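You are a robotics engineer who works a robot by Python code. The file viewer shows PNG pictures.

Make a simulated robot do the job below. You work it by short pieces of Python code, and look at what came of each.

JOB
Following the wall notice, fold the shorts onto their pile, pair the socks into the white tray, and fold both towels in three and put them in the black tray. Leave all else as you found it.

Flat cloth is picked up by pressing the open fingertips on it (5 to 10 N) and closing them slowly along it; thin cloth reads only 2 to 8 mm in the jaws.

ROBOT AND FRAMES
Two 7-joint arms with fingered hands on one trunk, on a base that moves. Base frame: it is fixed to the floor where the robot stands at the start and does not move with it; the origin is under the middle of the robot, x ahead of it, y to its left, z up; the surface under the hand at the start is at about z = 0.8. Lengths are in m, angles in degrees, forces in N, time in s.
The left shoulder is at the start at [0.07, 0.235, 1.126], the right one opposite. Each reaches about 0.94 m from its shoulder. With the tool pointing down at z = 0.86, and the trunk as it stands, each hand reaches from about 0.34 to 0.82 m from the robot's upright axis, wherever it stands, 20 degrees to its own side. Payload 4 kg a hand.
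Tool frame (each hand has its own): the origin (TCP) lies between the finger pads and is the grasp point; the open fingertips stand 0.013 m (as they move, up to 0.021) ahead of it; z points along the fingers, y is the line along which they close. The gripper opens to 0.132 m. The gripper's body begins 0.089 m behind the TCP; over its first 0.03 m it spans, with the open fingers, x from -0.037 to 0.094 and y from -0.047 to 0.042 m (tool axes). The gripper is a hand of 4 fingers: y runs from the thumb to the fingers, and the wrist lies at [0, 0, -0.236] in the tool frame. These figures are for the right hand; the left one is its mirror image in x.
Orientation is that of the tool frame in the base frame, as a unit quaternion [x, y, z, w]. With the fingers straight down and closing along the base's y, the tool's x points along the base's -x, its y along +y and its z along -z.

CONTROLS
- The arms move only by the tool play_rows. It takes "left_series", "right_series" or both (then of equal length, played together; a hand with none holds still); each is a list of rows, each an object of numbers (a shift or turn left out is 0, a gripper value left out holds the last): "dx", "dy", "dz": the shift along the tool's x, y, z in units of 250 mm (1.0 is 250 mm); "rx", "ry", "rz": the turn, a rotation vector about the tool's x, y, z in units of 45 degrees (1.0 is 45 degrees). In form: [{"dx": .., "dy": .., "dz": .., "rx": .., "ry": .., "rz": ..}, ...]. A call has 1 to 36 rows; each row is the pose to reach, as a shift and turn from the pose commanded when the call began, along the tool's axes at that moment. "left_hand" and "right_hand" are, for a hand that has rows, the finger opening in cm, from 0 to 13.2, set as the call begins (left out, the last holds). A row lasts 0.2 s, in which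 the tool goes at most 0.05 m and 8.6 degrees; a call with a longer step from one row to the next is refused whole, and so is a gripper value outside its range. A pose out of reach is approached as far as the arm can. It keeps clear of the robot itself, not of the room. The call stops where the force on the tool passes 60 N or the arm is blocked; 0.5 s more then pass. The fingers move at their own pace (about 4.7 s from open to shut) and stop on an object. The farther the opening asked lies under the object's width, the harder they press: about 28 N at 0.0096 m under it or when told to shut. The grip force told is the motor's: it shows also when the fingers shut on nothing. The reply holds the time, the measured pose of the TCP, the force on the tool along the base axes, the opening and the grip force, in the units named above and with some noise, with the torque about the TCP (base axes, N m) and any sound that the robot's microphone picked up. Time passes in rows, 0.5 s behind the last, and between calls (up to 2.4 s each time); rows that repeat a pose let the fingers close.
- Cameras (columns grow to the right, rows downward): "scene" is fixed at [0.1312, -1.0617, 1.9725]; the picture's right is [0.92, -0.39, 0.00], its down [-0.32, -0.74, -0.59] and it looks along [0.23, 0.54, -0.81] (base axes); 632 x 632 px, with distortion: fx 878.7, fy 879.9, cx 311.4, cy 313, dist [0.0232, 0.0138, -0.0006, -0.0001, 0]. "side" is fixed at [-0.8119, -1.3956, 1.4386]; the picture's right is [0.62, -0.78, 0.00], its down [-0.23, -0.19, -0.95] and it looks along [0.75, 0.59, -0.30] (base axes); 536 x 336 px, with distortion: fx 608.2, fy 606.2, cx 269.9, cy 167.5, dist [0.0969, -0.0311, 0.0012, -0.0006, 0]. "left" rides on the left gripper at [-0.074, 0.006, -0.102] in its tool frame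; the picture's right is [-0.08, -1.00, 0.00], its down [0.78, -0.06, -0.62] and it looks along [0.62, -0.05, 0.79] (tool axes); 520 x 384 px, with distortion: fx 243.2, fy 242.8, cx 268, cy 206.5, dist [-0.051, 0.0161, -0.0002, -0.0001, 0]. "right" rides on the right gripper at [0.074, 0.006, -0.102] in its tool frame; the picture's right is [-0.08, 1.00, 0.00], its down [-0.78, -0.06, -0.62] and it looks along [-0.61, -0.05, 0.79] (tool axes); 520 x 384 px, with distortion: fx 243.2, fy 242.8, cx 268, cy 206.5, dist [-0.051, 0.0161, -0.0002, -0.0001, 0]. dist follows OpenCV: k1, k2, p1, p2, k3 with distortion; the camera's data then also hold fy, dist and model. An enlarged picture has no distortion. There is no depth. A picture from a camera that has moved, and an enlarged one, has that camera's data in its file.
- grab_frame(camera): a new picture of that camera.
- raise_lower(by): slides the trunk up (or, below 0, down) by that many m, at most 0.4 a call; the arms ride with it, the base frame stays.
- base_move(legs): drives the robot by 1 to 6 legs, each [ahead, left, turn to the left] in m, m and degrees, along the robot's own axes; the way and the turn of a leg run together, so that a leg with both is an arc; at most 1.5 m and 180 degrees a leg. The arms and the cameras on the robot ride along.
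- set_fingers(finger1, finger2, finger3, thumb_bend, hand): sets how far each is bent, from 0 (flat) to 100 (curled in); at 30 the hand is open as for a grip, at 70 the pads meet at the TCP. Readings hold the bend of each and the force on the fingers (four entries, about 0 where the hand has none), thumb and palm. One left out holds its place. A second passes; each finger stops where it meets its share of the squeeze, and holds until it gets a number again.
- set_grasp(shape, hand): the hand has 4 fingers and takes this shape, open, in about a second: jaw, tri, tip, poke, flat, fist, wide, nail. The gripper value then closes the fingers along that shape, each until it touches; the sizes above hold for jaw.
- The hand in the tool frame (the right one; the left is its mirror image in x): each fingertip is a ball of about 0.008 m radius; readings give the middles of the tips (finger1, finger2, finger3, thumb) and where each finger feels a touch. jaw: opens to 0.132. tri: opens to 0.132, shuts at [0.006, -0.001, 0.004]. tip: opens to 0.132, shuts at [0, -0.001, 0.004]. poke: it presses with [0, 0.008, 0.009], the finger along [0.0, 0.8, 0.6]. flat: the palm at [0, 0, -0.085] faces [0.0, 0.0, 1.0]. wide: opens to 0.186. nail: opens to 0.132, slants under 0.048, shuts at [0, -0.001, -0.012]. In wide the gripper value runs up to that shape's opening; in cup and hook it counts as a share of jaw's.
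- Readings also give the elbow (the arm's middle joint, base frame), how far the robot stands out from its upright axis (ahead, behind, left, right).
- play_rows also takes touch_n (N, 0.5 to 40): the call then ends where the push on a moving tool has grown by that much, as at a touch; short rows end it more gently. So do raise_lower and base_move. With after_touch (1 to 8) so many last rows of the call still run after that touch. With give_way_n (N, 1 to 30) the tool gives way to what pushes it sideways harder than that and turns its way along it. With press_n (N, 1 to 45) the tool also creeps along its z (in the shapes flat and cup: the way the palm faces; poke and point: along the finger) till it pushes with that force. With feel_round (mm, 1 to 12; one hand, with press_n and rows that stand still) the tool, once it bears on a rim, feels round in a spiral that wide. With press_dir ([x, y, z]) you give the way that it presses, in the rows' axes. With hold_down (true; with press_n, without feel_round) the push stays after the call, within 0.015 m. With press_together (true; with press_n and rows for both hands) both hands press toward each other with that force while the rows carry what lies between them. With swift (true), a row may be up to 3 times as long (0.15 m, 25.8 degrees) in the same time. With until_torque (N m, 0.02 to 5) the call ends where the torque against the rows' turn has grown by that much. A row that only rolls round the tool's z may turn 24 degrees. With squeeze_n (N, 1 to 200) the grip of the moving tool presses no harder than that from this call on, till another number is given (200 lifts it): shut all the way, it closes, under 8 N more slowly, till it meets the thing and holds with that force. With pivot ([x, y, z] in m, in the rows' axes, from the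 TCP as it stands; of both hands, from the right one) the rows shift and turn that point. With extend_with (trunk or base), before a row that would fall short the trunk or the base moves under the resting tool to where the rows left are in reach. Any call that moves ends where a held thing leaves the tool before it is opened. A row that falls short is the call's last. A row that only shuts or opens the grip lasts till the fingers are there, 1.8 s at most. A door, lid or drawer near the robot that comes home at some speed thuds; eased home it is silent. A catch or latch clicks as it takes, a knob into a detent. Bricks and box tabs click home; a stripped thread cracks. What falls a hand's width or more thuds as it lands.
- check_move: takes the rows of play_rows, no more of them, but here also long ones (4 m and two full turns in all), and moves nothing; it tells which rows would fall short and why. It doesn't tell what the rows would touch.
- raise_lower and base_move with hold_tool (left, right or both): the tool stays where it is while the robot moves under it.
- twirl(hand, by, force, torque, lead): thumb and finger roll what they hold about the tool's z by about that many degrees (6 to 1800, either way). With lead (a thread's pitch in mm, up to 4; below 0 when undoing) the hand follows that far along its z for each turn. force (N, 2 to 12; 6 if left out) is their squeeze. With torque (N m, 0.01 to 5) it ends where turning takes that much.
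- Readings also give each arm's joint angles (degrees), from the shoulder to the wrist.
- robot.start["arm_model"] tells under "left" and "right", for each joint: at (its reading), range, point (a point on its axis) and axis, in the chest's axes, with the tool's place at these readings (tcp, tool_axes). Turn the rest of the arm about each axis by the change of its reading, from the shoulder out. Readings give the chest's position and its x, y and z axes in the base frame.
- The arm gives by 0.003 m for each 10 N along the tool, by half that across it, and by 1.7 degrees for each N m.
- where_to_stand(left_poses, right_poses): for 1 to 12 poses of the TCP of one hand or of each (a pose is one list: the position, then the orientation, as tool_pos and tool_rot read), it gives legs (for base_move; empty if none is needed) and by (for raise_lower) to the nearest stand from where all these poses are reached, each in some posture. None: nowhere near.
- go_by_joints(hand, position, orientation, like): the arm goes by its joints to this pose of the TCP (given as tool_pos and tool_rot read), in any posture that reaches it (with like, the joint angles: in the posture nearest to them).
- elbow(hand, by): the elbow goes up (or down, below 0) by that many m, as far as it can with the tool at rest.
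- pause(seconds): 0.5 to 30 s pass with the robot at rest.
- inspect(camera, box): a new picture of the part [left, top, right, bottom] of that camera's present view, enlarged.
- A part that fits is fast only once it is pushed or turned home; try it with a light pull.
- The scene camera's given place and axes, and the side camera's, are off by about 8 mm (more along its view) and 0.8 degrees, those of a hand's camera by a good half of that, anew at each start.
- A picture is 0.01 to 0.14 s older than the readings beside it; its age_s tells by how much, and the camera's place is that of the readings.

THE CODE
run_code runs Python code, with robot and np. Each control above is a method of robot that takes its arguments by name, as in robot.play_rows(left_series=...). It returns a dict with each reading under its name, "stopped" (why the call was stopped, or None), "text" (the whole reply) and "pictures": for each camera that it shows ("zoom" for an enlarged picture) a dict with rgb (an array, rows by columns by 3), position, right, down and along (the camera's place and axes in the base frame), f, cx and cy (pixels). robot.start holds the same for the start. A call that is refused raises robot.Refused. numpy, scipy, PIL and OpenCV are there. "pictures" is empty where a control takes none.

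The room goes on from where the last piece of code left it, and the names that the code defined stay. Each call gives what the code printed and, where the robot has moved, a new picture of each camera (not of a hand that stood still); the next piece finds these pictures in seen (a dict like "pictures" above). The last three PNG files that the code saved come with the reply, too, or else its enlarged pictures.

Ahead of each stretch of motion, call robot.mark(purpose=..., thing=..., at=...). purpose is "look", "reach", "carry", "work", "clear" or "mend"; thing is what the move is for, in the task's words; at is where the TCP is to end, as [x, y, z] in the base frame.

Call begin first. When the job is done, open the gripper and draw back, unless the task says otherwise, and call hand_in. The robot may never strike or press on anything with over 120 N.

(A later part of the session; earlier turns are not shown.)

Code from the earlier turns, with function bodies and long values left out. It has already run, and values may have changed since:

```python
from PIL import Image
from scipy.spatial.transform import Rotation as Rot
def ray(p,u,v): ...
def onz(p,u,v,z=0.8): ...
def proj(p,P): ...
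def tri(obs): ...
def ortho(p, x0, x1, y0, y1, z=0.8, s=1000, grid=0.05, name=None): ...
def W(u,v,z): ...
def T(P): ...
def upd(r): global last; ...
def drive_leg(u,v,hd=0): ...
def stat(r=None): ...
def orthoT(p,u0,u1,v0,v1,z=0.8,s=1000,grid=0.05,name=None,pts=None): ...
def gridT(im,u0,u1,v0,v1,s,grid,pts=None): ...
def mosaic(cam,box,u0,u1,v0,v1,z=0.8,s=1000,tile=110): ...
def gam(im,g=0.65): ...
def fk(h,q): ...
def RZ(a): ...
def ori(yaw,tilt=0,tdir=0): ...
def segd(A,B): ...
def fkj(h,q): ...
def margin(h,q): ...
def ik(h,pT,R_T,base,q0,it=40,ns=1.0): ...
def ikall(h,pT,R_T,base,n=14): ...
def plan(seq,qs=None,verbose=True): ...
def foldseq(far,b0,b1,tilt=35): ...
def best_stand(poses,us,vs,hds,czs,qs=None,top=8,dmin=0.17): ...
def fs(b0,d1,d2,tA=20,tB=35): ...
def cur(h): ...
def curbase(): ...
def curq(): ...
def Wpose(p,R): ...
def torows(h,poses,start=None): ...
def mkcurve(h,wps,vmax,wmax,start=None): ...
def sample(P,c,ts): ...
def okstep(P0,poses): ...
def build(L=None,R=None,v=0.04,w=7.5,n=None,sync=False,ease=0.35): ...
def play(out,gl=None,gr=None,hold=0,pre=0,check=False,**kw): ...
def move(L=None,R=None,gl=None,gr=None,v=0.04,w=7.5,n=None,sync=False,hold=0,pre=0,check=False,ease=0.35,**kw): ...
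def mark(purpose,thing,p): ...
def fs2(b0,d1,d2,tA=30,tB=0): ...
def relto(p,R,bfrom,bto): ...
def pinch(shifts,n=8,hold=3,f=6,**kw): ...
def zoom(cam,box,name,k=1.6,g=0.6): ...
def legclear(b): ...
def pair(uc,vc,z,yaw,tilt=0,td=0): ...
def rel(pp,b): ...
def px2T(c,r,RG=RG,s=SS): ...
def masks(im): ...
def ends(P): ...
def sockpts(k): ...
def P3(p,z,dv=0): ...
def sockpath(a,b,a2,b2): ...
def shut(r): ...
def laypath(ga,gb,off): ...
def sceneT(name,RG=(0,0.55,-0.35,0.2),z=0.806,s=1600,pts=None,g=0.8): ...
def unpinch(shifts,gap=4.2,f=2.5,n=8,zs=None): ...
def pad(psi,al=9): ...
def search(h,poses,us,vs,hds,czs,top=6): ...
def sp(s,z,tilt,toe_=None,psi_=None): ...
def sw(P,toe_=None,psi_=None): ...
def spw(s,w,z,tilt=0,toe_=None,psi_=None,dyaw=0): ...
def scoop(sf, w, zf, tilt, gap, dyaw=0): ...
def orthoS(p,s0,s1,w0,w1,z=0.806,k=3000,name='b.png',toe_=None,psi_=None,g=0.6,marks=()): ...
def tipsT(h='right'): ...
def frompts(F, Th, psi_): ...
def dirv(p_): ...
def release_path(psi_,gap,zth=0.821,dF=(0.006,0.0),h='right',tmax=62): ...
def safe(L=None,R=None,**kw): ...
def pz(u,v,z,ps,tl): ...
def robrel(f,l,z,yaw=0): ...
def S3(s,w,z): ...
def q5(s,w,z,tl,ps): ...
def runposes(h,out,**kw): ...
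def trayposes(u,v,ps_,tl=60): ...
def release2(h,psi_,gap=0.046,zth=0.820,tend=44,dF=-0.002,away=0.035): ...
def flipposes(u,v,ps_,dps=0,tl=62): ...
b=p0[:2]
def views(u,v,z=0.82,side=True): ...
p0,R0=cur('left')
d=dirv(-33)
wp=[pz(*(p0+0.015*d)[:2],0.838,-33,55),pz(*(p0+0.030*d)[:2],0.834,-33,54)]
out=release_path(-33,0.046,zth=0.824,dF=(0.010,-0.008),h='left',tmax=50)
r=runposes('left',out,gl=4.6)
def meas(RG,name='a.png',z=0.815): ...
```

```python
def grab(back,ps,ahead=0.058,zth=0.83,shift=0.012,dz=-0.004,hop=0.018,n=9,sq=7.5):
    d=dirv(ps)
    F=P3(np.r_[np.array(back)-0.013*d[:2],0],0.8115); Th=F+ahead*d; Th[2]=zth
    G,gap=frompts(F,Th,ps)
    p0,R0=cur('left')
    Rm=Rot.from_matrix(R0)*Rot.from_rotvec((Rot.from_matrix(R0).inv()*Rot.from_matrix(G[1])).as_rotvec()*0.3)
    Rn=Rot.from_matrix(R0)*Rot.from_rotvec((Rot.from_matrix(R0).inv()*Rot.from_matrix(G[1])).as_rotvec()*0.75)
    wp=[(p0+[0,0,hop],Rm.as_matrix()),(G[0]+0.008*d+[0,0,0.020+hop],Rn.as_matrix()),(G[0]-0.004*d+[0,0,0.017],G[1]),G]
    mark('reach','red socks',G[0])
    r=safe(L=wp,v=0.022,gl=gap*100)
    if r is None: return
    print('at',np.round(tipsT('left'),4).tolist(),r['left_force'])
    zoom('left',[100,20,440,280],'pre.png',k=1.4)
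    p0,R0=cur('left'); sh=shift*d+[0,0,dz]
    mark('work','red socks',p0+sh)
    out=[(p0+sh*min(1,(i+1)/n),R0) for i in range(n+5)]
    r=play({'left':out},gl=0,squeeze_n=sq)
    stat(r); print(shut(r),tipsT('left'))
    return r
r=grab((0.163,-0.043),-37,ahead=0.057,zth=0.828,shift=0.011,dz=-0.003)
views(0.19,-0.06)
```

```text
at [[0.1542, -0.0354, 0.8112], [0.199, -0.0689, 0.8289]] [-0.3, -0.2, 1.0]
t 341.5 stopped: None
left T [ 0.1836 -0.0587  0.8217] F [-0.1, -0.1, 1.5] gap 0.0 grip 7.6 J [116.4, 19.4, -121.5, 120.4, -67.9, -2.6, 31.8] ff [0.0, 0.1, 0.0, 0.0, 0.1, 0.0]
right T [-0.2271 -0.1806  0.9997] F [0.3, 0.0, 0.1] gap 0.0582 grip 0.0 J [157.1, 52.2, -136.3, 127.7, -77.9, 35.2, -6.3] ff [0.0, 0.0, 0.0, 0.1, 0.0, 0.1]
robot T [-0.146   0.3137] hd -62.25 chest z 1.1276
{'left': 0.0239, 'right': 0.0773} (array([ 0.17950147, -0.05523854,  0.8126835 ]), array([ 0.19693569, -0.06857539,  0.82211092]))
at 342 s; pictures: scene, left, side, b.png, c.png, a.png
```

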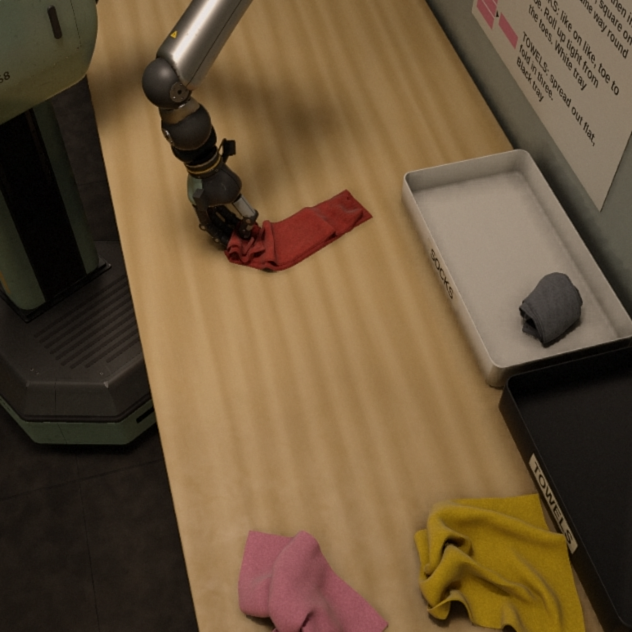

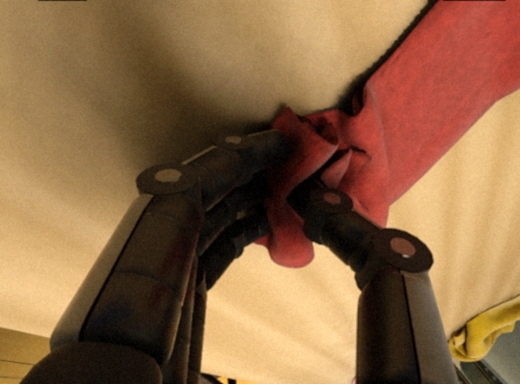

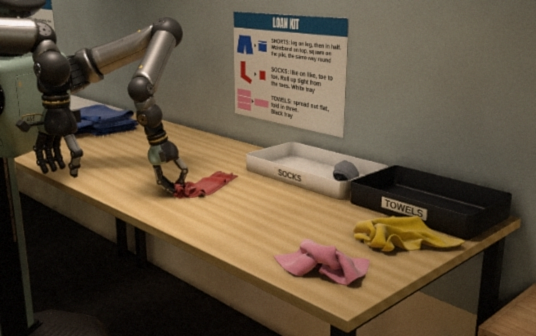

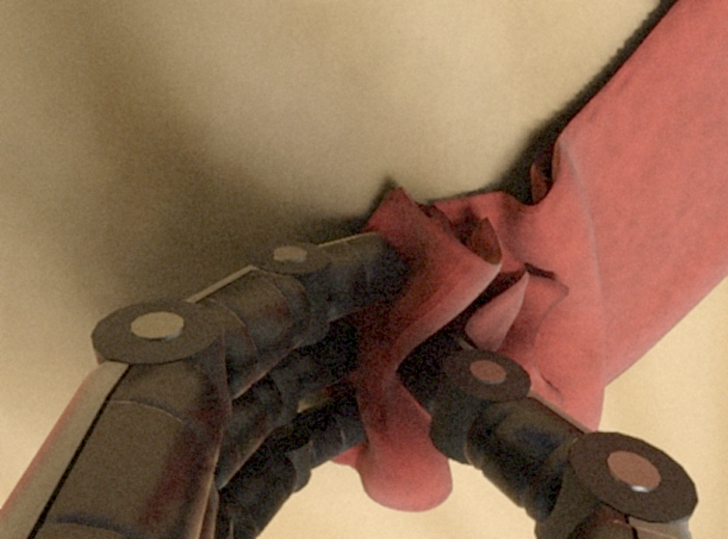

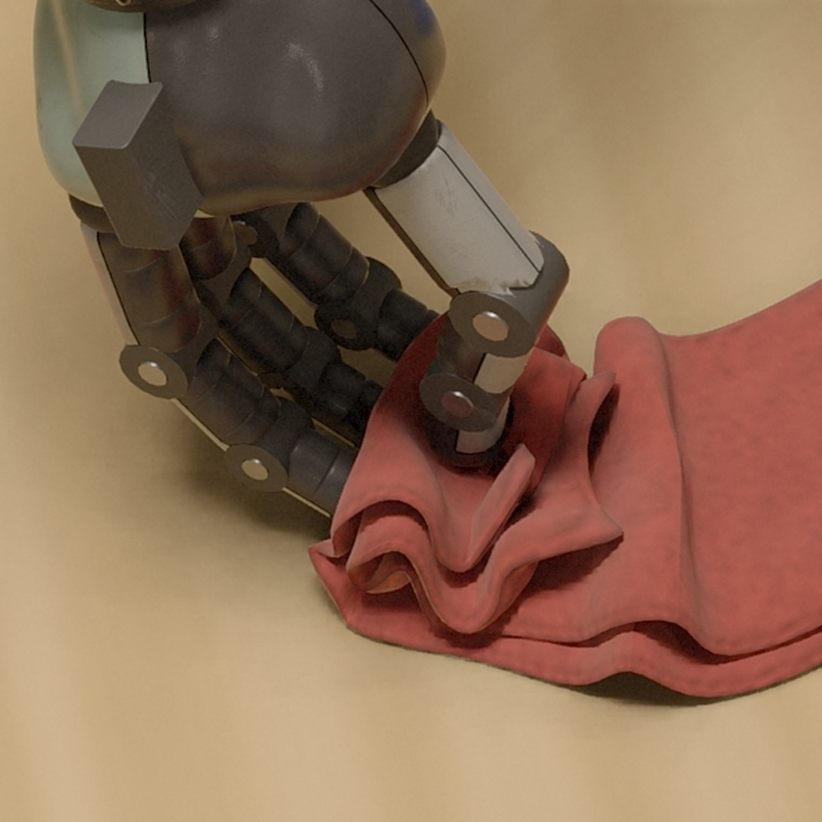

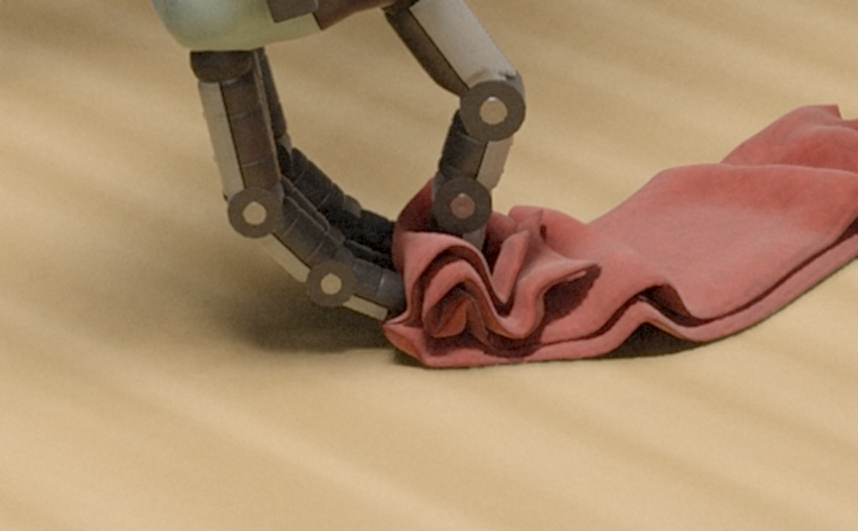

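```python
p0,R0=cur('left'); b=p0[:2]+0.034*dirv(160)[:2]; d=dirv(-28)[:2]
wp=[pz(*(p0[:2]*0.35+b*0.65),0.829,-35,-15),pz(*b,0.846,-32,-6),pz(*(b+0.018*d),0.862,-26,16),pz(*(b+0.046*d),0.855,-19,42),pz(*(b+0.062*d),0.840,-15,62)]
mark('work','red socks',wp[-1][0])
r=safe(L=wp,v=0.025,w=7)
stat(r); print(shut(r),tipsT('left'))
views(0.2,-0.07)
```

```text
t 345.1 stopped: None
left T [ 0.2069 -0.0758  0.8404] F [-0.1, -0.7, -0.3] gap 0.0 grip 6.7 J [97.8, 24.4, -131.4, 62.9, -59.9, 84.7, -2.6] ff [0.1, 0.0, 0.0, 0.0, 0.0, 0.0]
right T [-0.2267 -0.1805  0.9998] F [0.2, 0.0, 0.4] gap 0.0582 grip 0.0 J [157.3, 52.3, -136.3, 127.8, -78.0, 35.3, -6.3] ff [0.0, 0.0, 0.0, 0.0, 0.0, 0.0]
robot T [-0.146   0.3137] hd -62.25 chest z 1.127
{'left': 0.0248, 'right': 0.0773} (array([ 0.19672305, -0.07238772,  0.84624764]), array([ 0.21035201, -0.07677246,  0.82599805]))
at 345 s; pictures: scene, left, side, b.png, c.png, a.png
```

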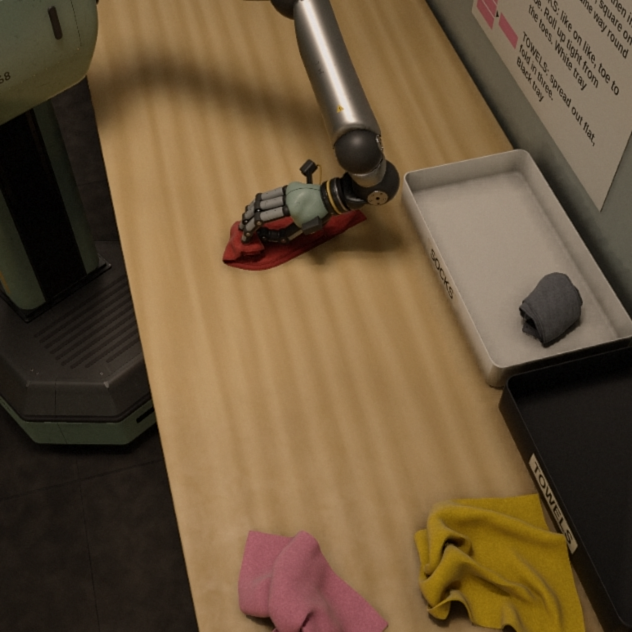

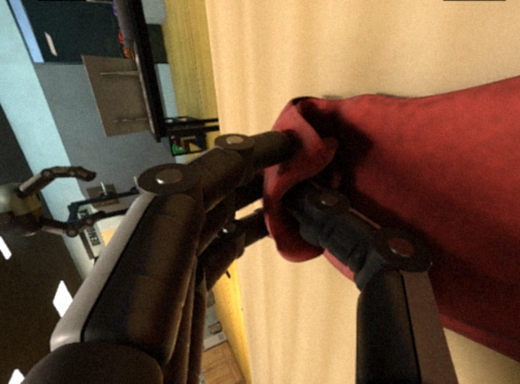

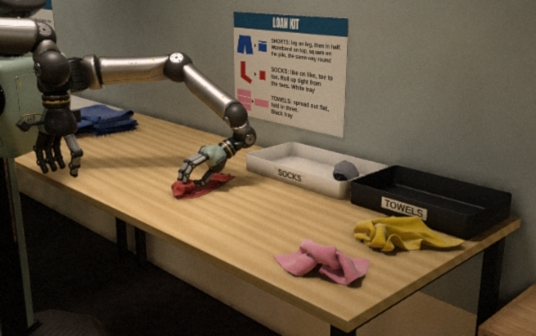

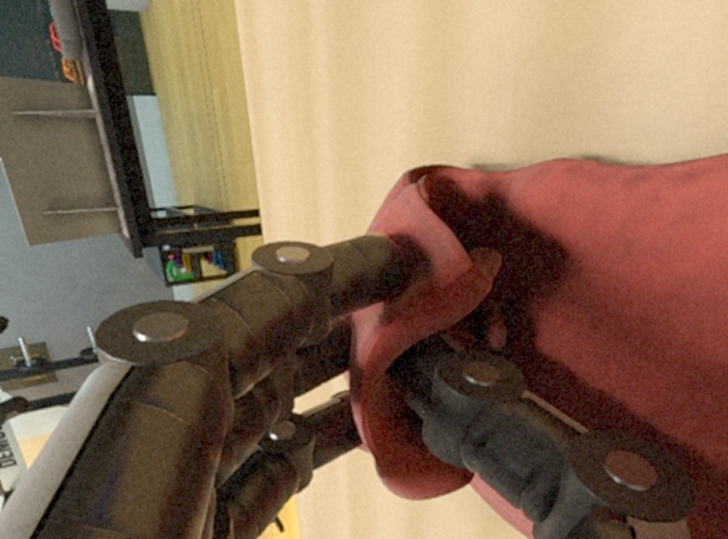

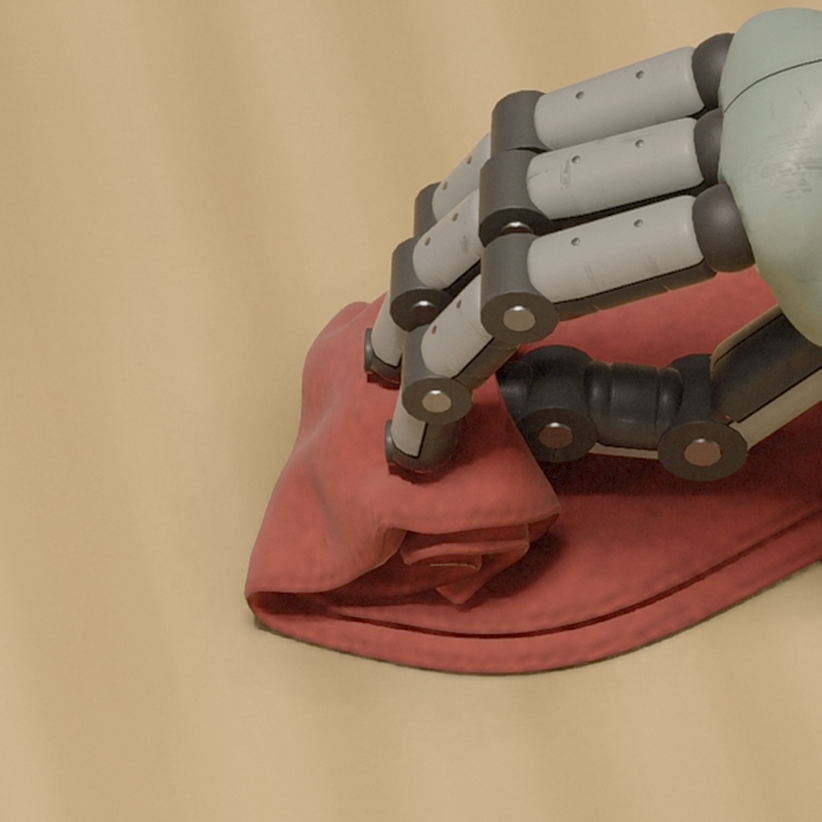

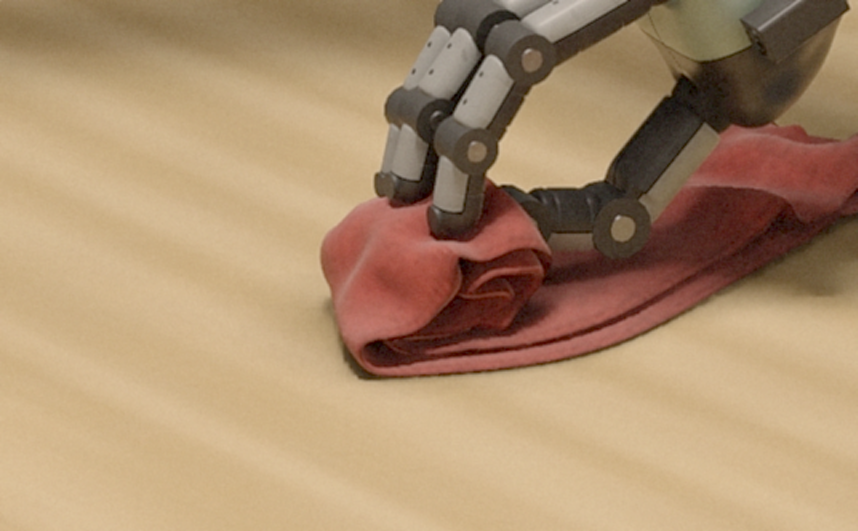

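```python
out=release_path(-15,0.046,zth=0.826,dF=(0.012,-0.008),h='left',tmax=60)
mark('work','red socks',out[-1][0])
r=runposes('left',out,gl=4.6)
stat(r); print(shut(r),tipsT('left'))
views(0.22,-0.08,side=False)
meas((0.1,0.46,-0.2,0.06))
```

```text
t 347.6 stopped: None
left T [ 0.2381 -0.0831  0.8367] F [-0.1, -0.3, -0.1] gap 0.0462 grip 0.0 J [110.8, 31.6, -118.6, 95.4, -67.0, 26.5, 20.8] ff [0.0, 0.0, 0.0, 0.1, 0.0, 0.1]
right T [-0.2268 -0.1806  0.9997] F [0.4, -0.1, 0.2] gap 0.0582 grip 0.0 J [157.1, 52.3, -136.3, 127.8, -77.9, 35.2, -6.3] ff [0.0, 0.0, 0.0, 0.1, 0.0, 0.1]
robot T [-0.146   0.3137] hd -62.25 chest z 1.1278
{'left': 0.065, 'right': 0.0773} (array([ 0.20753284, -0.075014  ,  0.83747111]), array([ 0.26956506, -0.0915817 ,  0.82704205]))
at 348 s; pictures: scene, left, side, c.png, t.png, a.png
```

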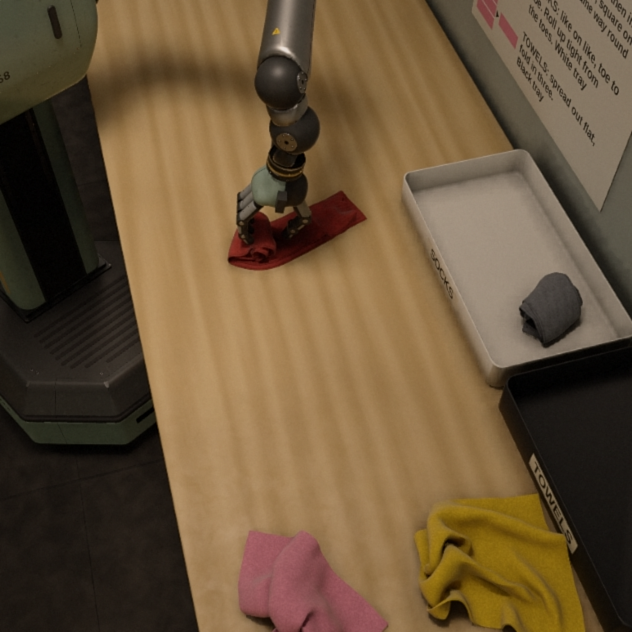

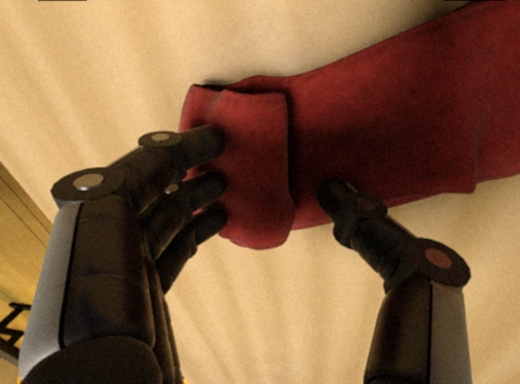

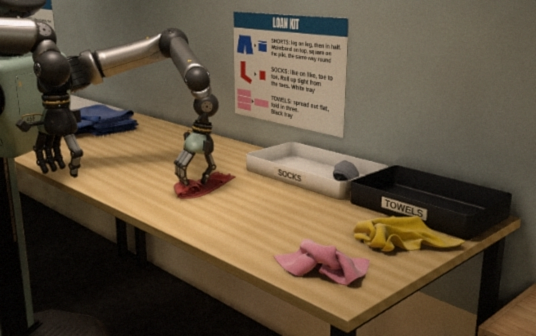

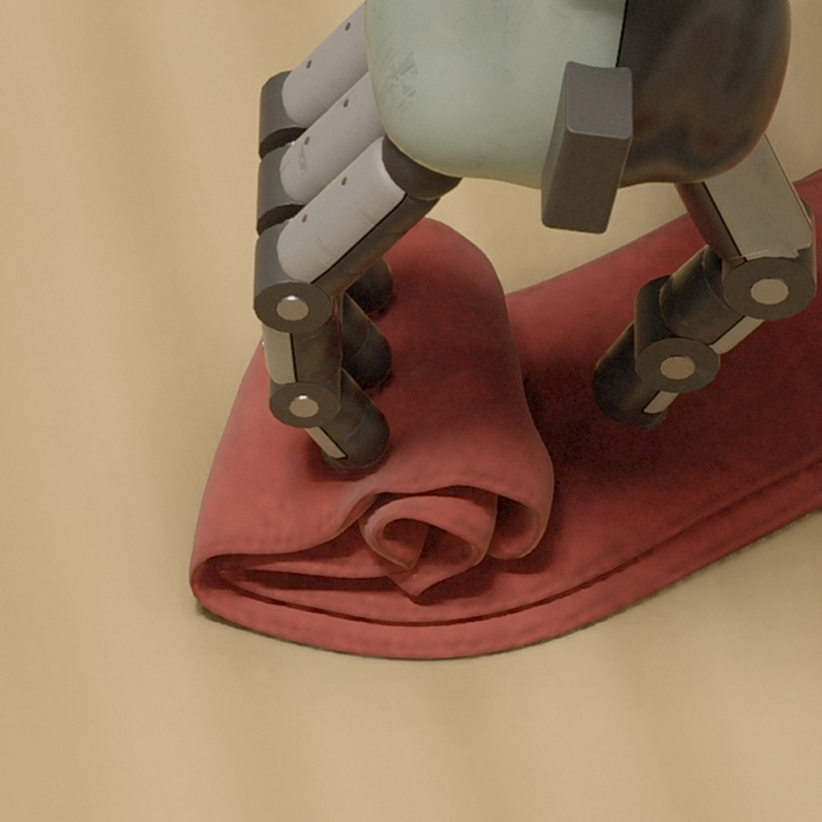

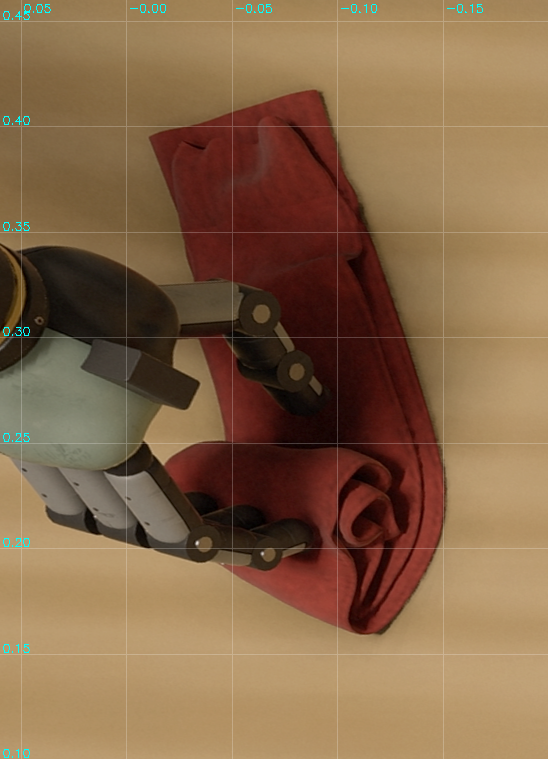

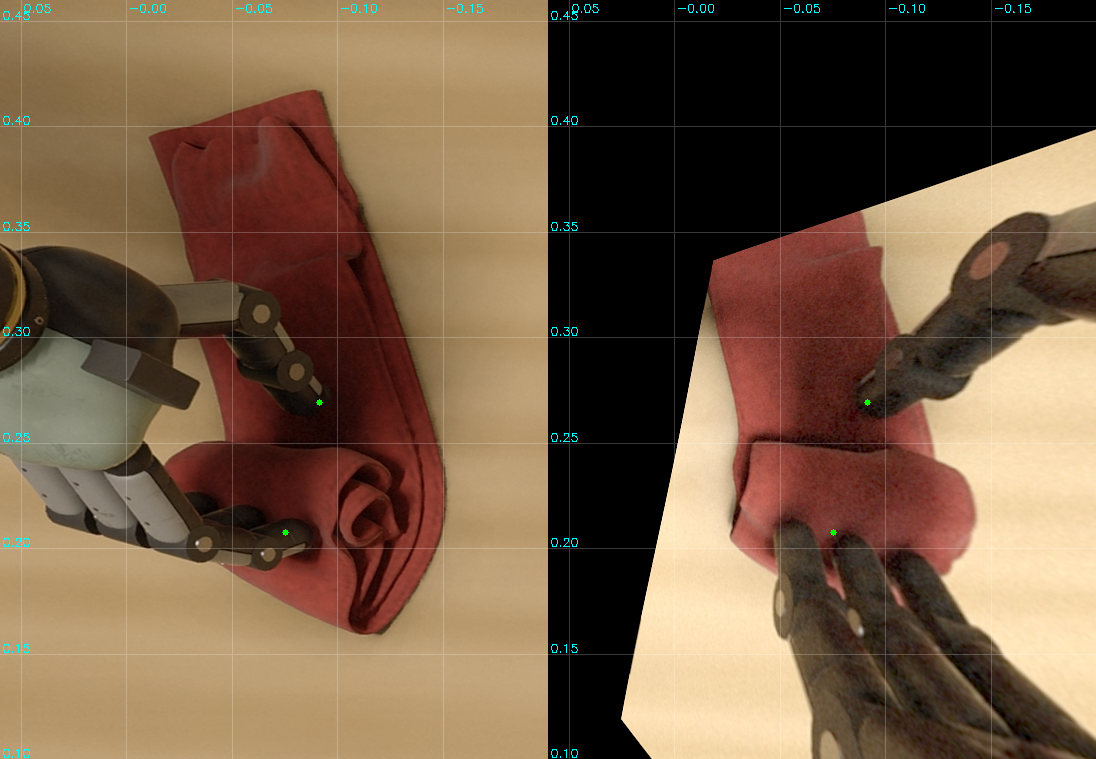

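```python
r=grab((0.182,-0.075),-22,ahead=0.060,zth=0.836,shift=0.012,dz=-0.004)
views(0.21,-0.08)
```

```text
at [[0.172, -0.071, 0.8115], [0.2269, -0.0933, 0.8383]] [-0.6, 0.0, 2.5]
t 352.9 stopped: None
left T [ 0.2079 -0.086   0.8247] F [-0.1, 0.3, 2.4] gap 0.0064 grip 7.4 J [117.3, 12.4, -124.9, 112.9, -70.3, -1.3, 45.3] ff [0.1, 0.1, 0.0, 0.0, 0.0, 0.0]
right T [-0.2272 -0.1806  0.9997] F [0.2, 0.1, 0.4] gap 0.0582 grip 0.0 J [157.2, 52.2, -136.3, 127.7, -77.9, 35.3, -6.3] ff [0.0, 0.0, 0.0, 0.0, 0.0, 0.0]
robot T [-0.146   0.3137] hd -62.25 chest z 1.1271
{'left': 0.0301, 'right': 0.0773} (array([ 0.20140745, -0.0838497 ,  0.81490862]), array([ 0.22634812, -0.09293406,  0.82905278]))
at 353 s; pictures: scene, left, side, b.png, c.png, a.png
```

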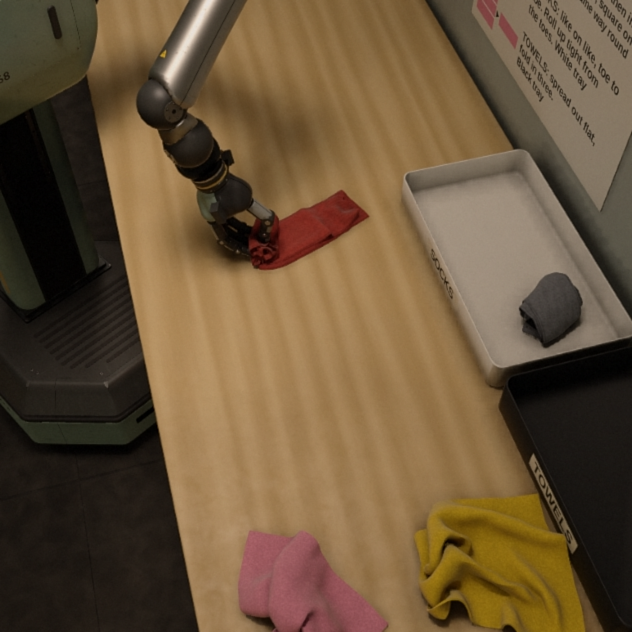

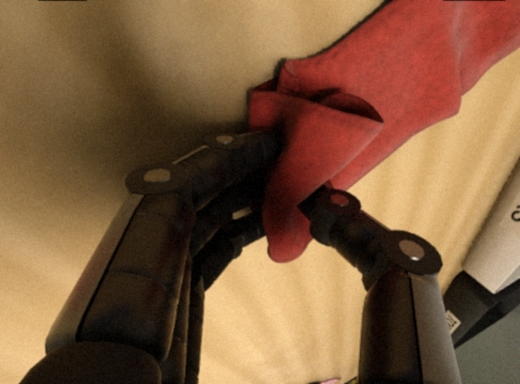

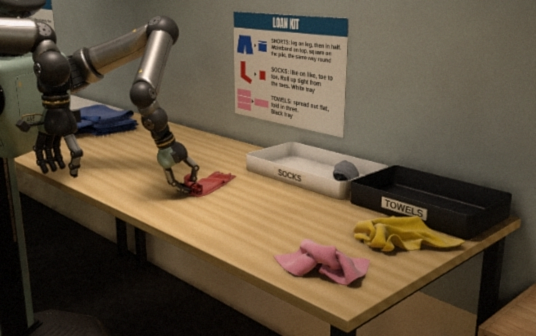

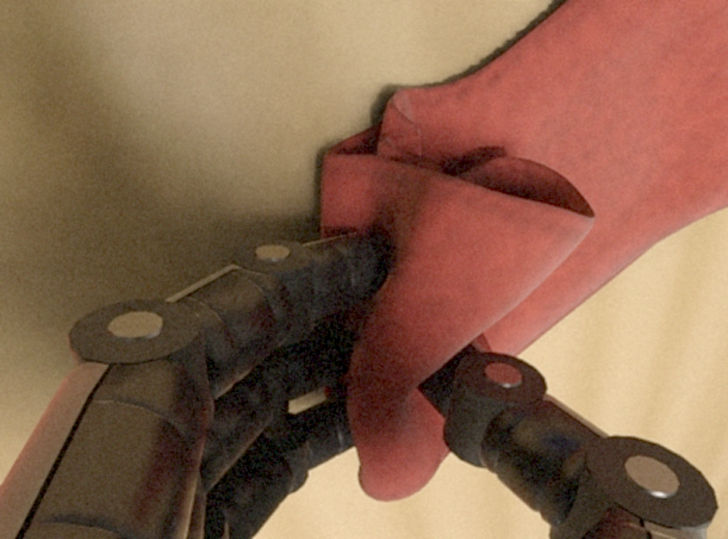

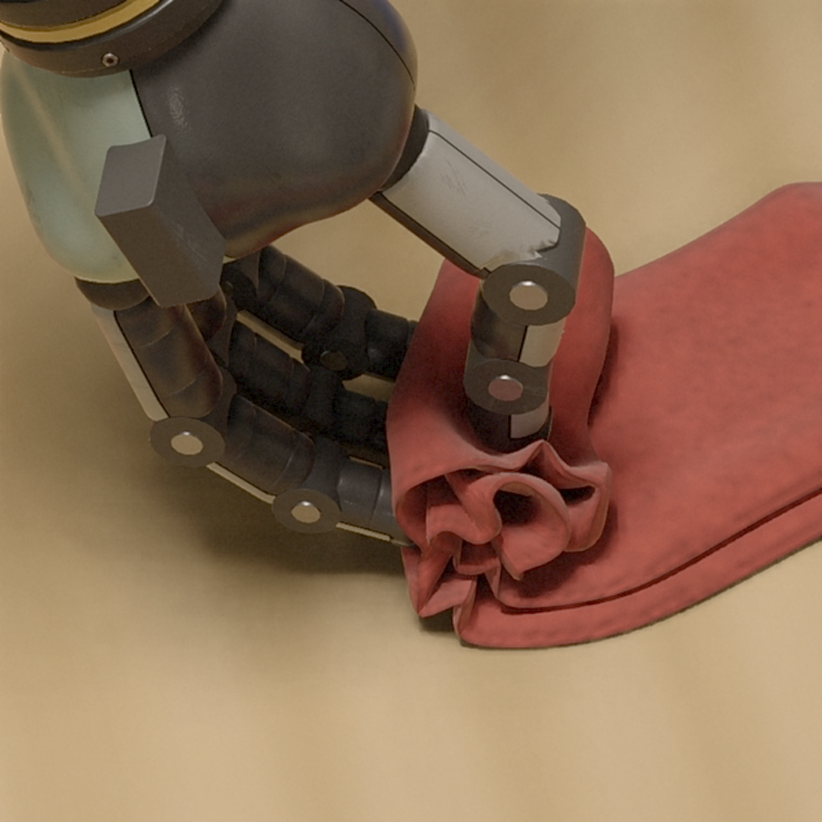

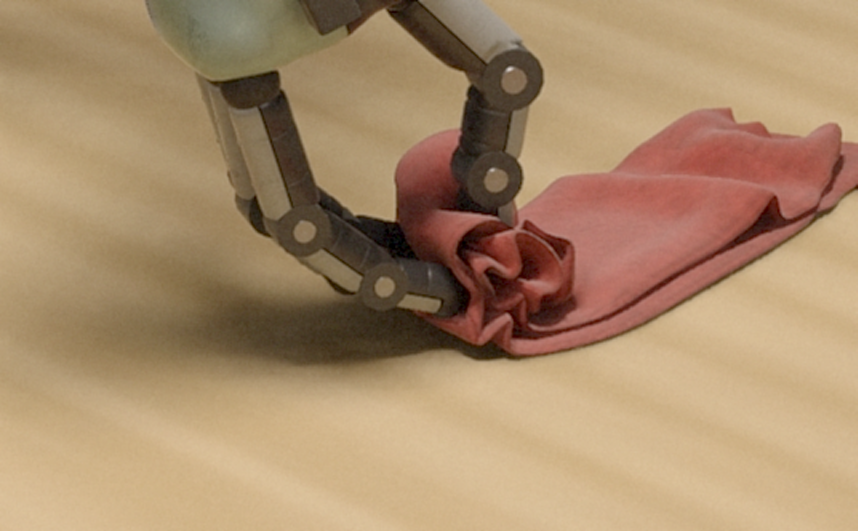

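```python
def flip(ps0,ps1,pull,pulldir,dirn,fwd=0.06,tl=66,ztop=0.862,zend=0.843):
    p0,R0=cur('left'); b=p0[:2]+pull*dirv(pulldir)[:2]; d=dirv(dirn)[:2]
    k=lambda x: ps0+(ps1-ps0)*x
    wp=[pz(*(p0[:2]*0.35+b*0.65),0.833,k(0.1),-18),pz(*b,0.848,k(0.25),-7),pz(*(b+0.29*fwd*d),ztop,k(0.55),16),pz(*(b+0.74*fwd*d),ztop-0.006,k(0.85),44),pz(*(b+fwd*d),zend,ps1,tl)]
    mark('work','red socks',wp[-1][0])
    r=safe(L=wp,v=0.025,w=7)
    if r: stat(r); print(shut(r),tipsT('left'))
    return r
r=flip(-22,10,0.022,178,-2,fwd=0.06)
views(0.24,-0.09)
```

```text
t 357.2 stopped: None
left T [ 0.2461 -0.0867  0.8429] F [-0.3, -2.2, -0.9] gap 0.0056 grip 7.5 J [87.5, 48.9, -108.5, 77.1, -43.2, 66.0, 28.9] ff [0.1, 0.1, 0.1, 0.1, 0.1, 0.0]
right T [-0.2263 -0.1802  0.9999] F [0.4, -0.1, 0.4] gap 0.0582 grip 0.1 J [157.2, 52.2, -136.3, 127.8, -77.9, 35.3, -6.3] ff [0.0, 0.0, 0.0, 0.0, 0.0, 0.0]
robot T [-0.146   0.3137] hd -62.25 chest z 1.1274
{'left': 0.0275, 'right': 0.0773} (array([ 0.23632842, -0.0889236 ,  0.84938804]), array([ 0.2489697 , -0.08689299,  0.82509638]))
at 357 s; pictures: scene, left, side, b.png, c.png, a.png
```

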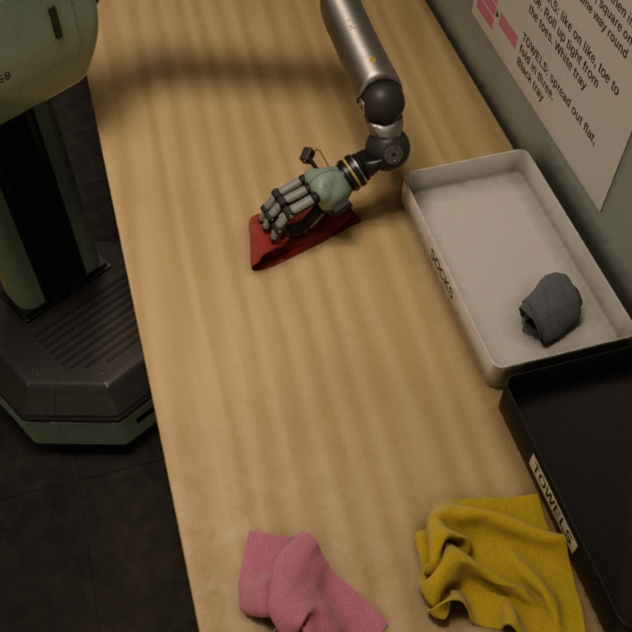

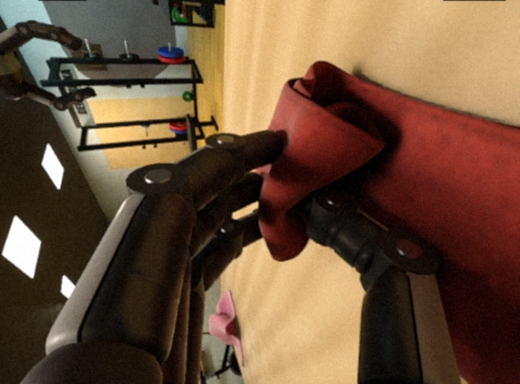

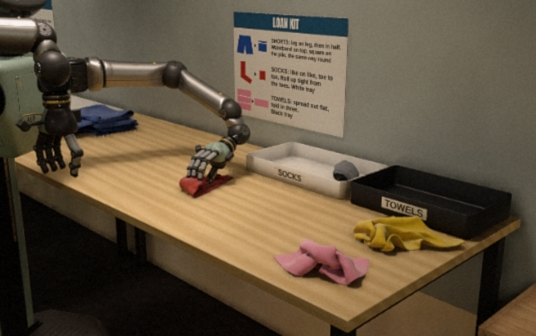

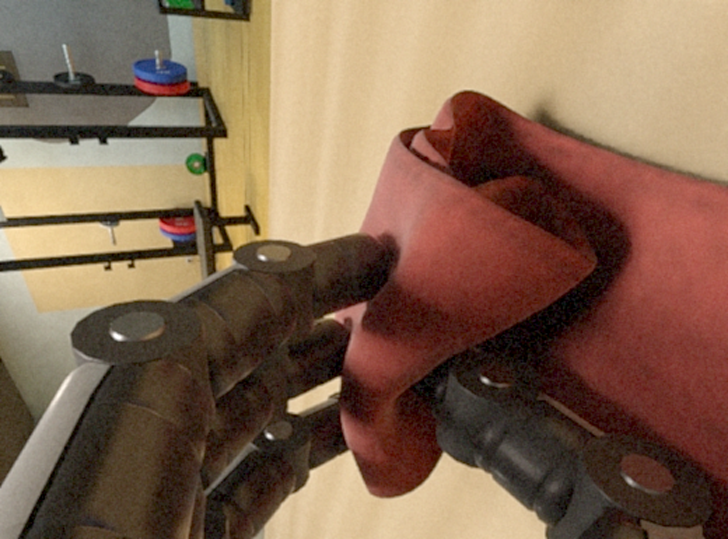

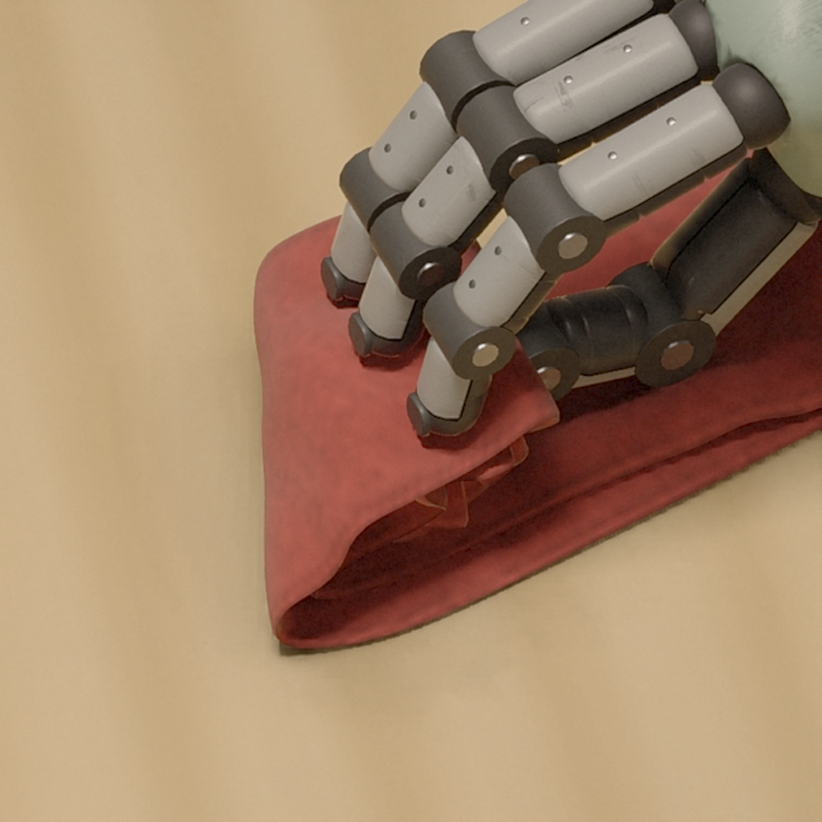

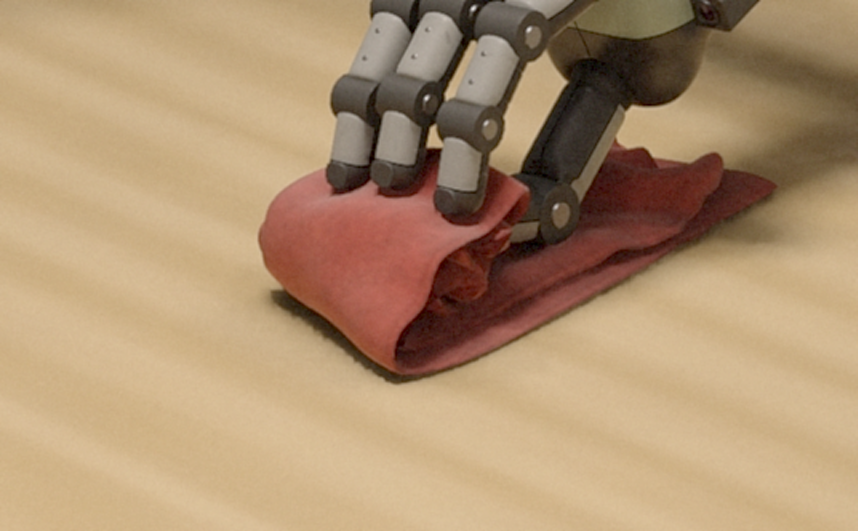

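```python
p0,R0=cur('left')
r=safe(L=[pz(p0[0]+0.003,p0[1]-0.011,0.841,13,66)],v=0.008)
out=release_path(13,0.046,zth=0.826,dF=(0.010,-0.006),h='left',tmax=64)
mark('work','red socks',out[-1][0])
r=runposes('left',out,gl=4.6)
stat(r); print(shut(r),tipsT('left'))
views(0.25,-0.09,side=False)
meas((0.12,0.46,-0.2,0.04))
```

```text
t 360.5 stopped: None
left T [ 0.2794 -0.0915  0.8391] F [-0.1, -0.4, -0.3] gap 0.0462 grip 0.1 J [110.4, 39.0, -118.6, 94.1, -63.2, 25.8, 42.1] ff [0.0, 0.0, 0.1, 0.1, 0.1, 0.0]
right T [-0.227  -0.1805  0.9998] F [0.2, -0.1, 0.2] gap 0.0582 grip 0.0 J [157.2, 52.2, -136.3, 127.8, -77.9, 35.3, -6.3] ff [0.0, 0.0, 0.0, 0.0, 0.0, 0.1]
robot T [-0.146   0.3137] hd -62.25 chest z 1.1272
{'left': 0.0642, 'right': 0.0773} (array([ 0.24902056, -0.09810603,  0.84194644]), array([ 0.31021915, -0.08443372,  0.82795178]))
at 361 s; pictures: scene, left, side, c.png, t.png, a.png
```

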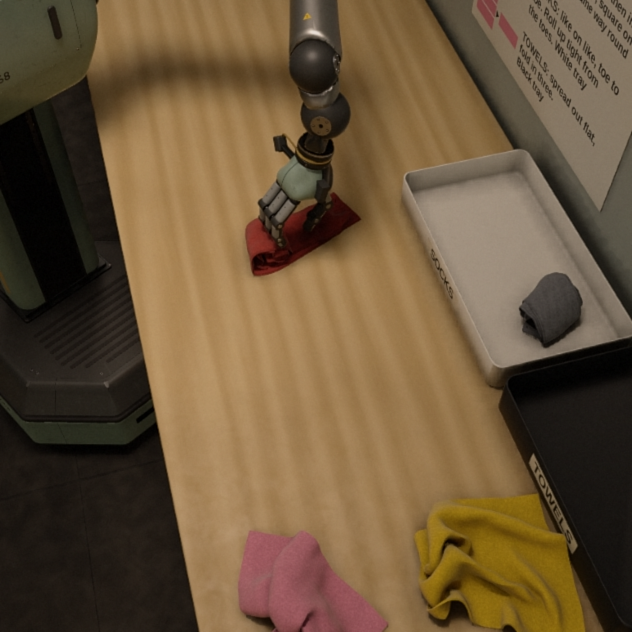

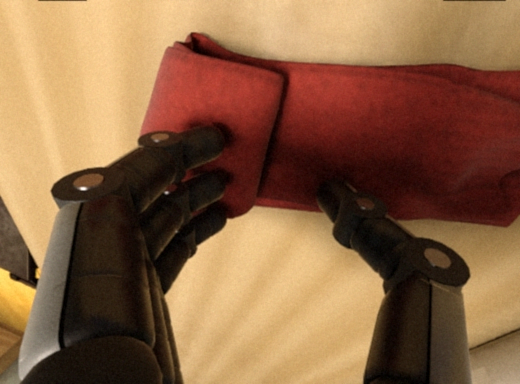

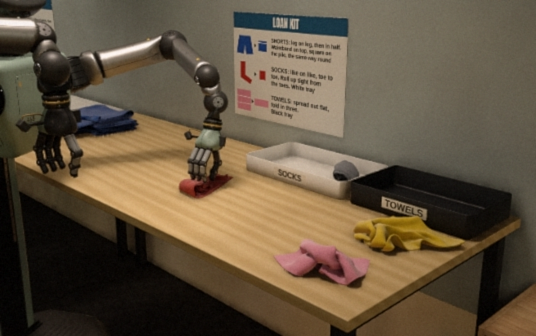

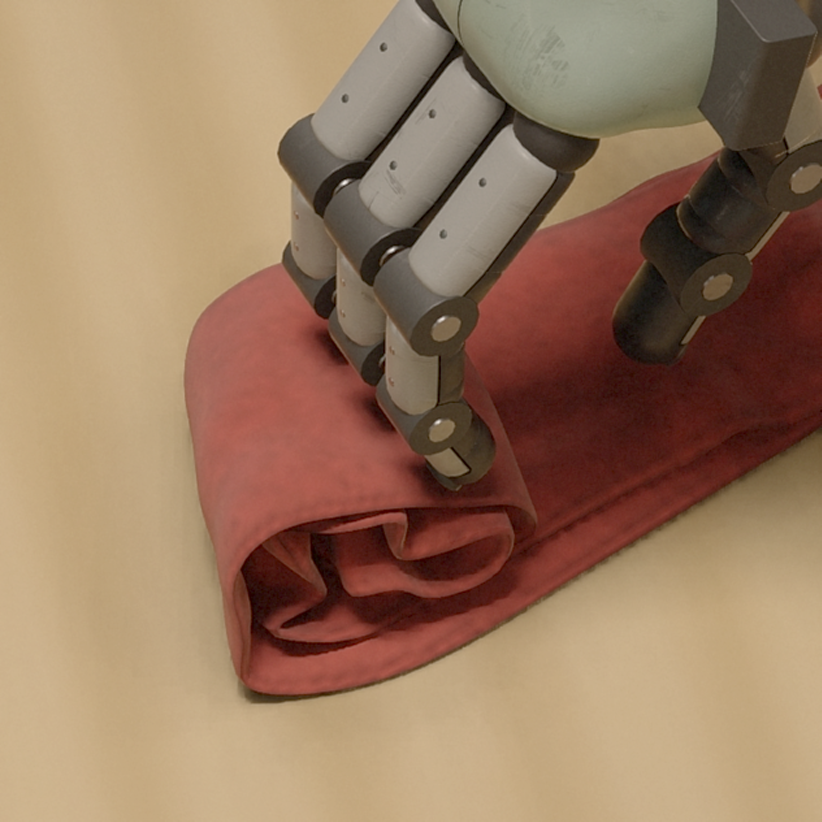

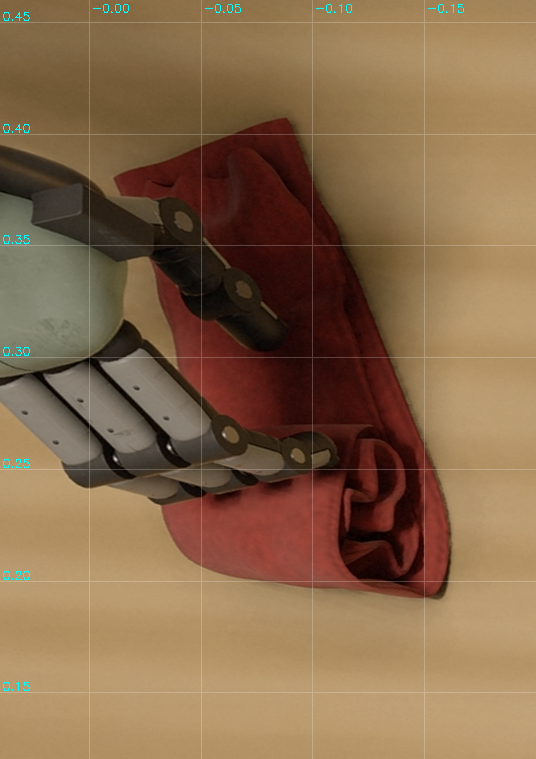

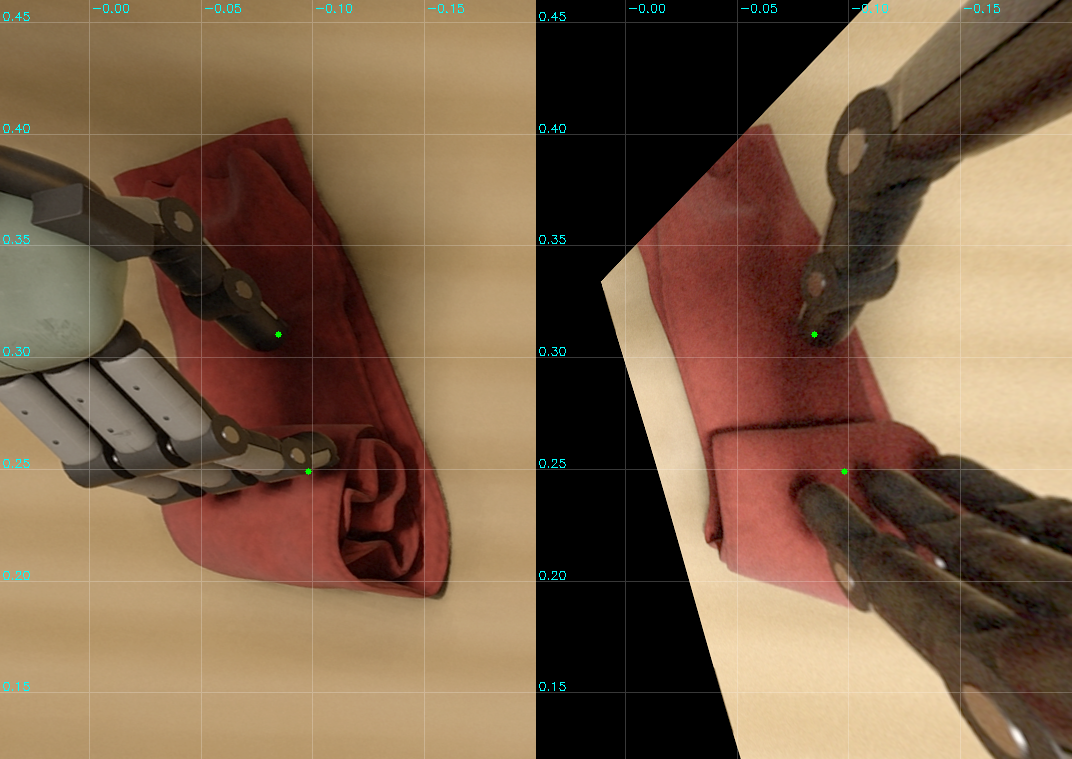

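```python
r=grab((0.198,-0.102),-4,ahead=0.064,zth=0.837,shift=0.011,dz=-0.004)
if r and shut(r)['left']>0.022:
    r=flip(-4,22,0.024,196,16,fwd=0.058,tl=67)
views(0.26,-0.09)
```

```text
at [[0.1862, -0.1012, 0.8109], [0.2494, -0.1054, 0.8378]] [-0.1, 0.3, 1.3]
t 366.0 stopped: None
left T [ 0.227  -0.104   0.8242] F [-0.2, 0.1, 1.9] gap 0.004 grip 7.4 J [115.7, 9.0, -126.3, 102.0, -72.9, 6.2, 54.9] ff [0.0, 0.0, 0.1, 0.0, 0.0, 0.0]
right T [-0.2272 -0.1806  0.9997] F [0.2, -0.1, 0.3] gap 0.0582 grip 0.0 J [157.2, 52.2, -136.3, 127.8, -77.9, 35.3, -6.3] ff [0.1, 0.1, 0.0, 0.1, 0.1, 0.0]
robot T [-0.146   0.3137] hd -62.25 chest z 1.1272
{'left': 0.0297, 'right': 0.0773} (array([ 0.22265591, -0.10359719,  0.81443982]), array([ 0.24925956, -0.1052323 ,  0.82747139]))
t 370.2 stopped: None
left T [ 0.2594 -0.0941  0.8423] F [-0.2, -2.3, -0.8] gap 0.0034 grip 7.6 J [84.3, 57.4, -106.0, 85.6, -28.2, 56.8, 45.3] ff [0.0, 0.0, 0.1, 0.0, 0.1, 0.1]
right T [-0.226  -0.1799  1.0001] F [0.1, -0.1, 0.4] gap 0.0582 grip 0.1 J [157.2, 52.2, -136.3, 127.7, -78.0, 35.4, -6.4] ff [0.0, 0.1, 0.1, 0.0, 0.1, 0.0]
robot T [-0.146   0.3137] hd -62.25 chest z 1.1265
{'left': 0.0298, 'right': 0.0773} (array([ 0.24945365, -0.09785016,  0.84756998]), array([ 0.26279126, -0.092324  ,  0.82154422]))
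at 370 s; pictures: scene, left, side, b.png, c.png, a.png
```

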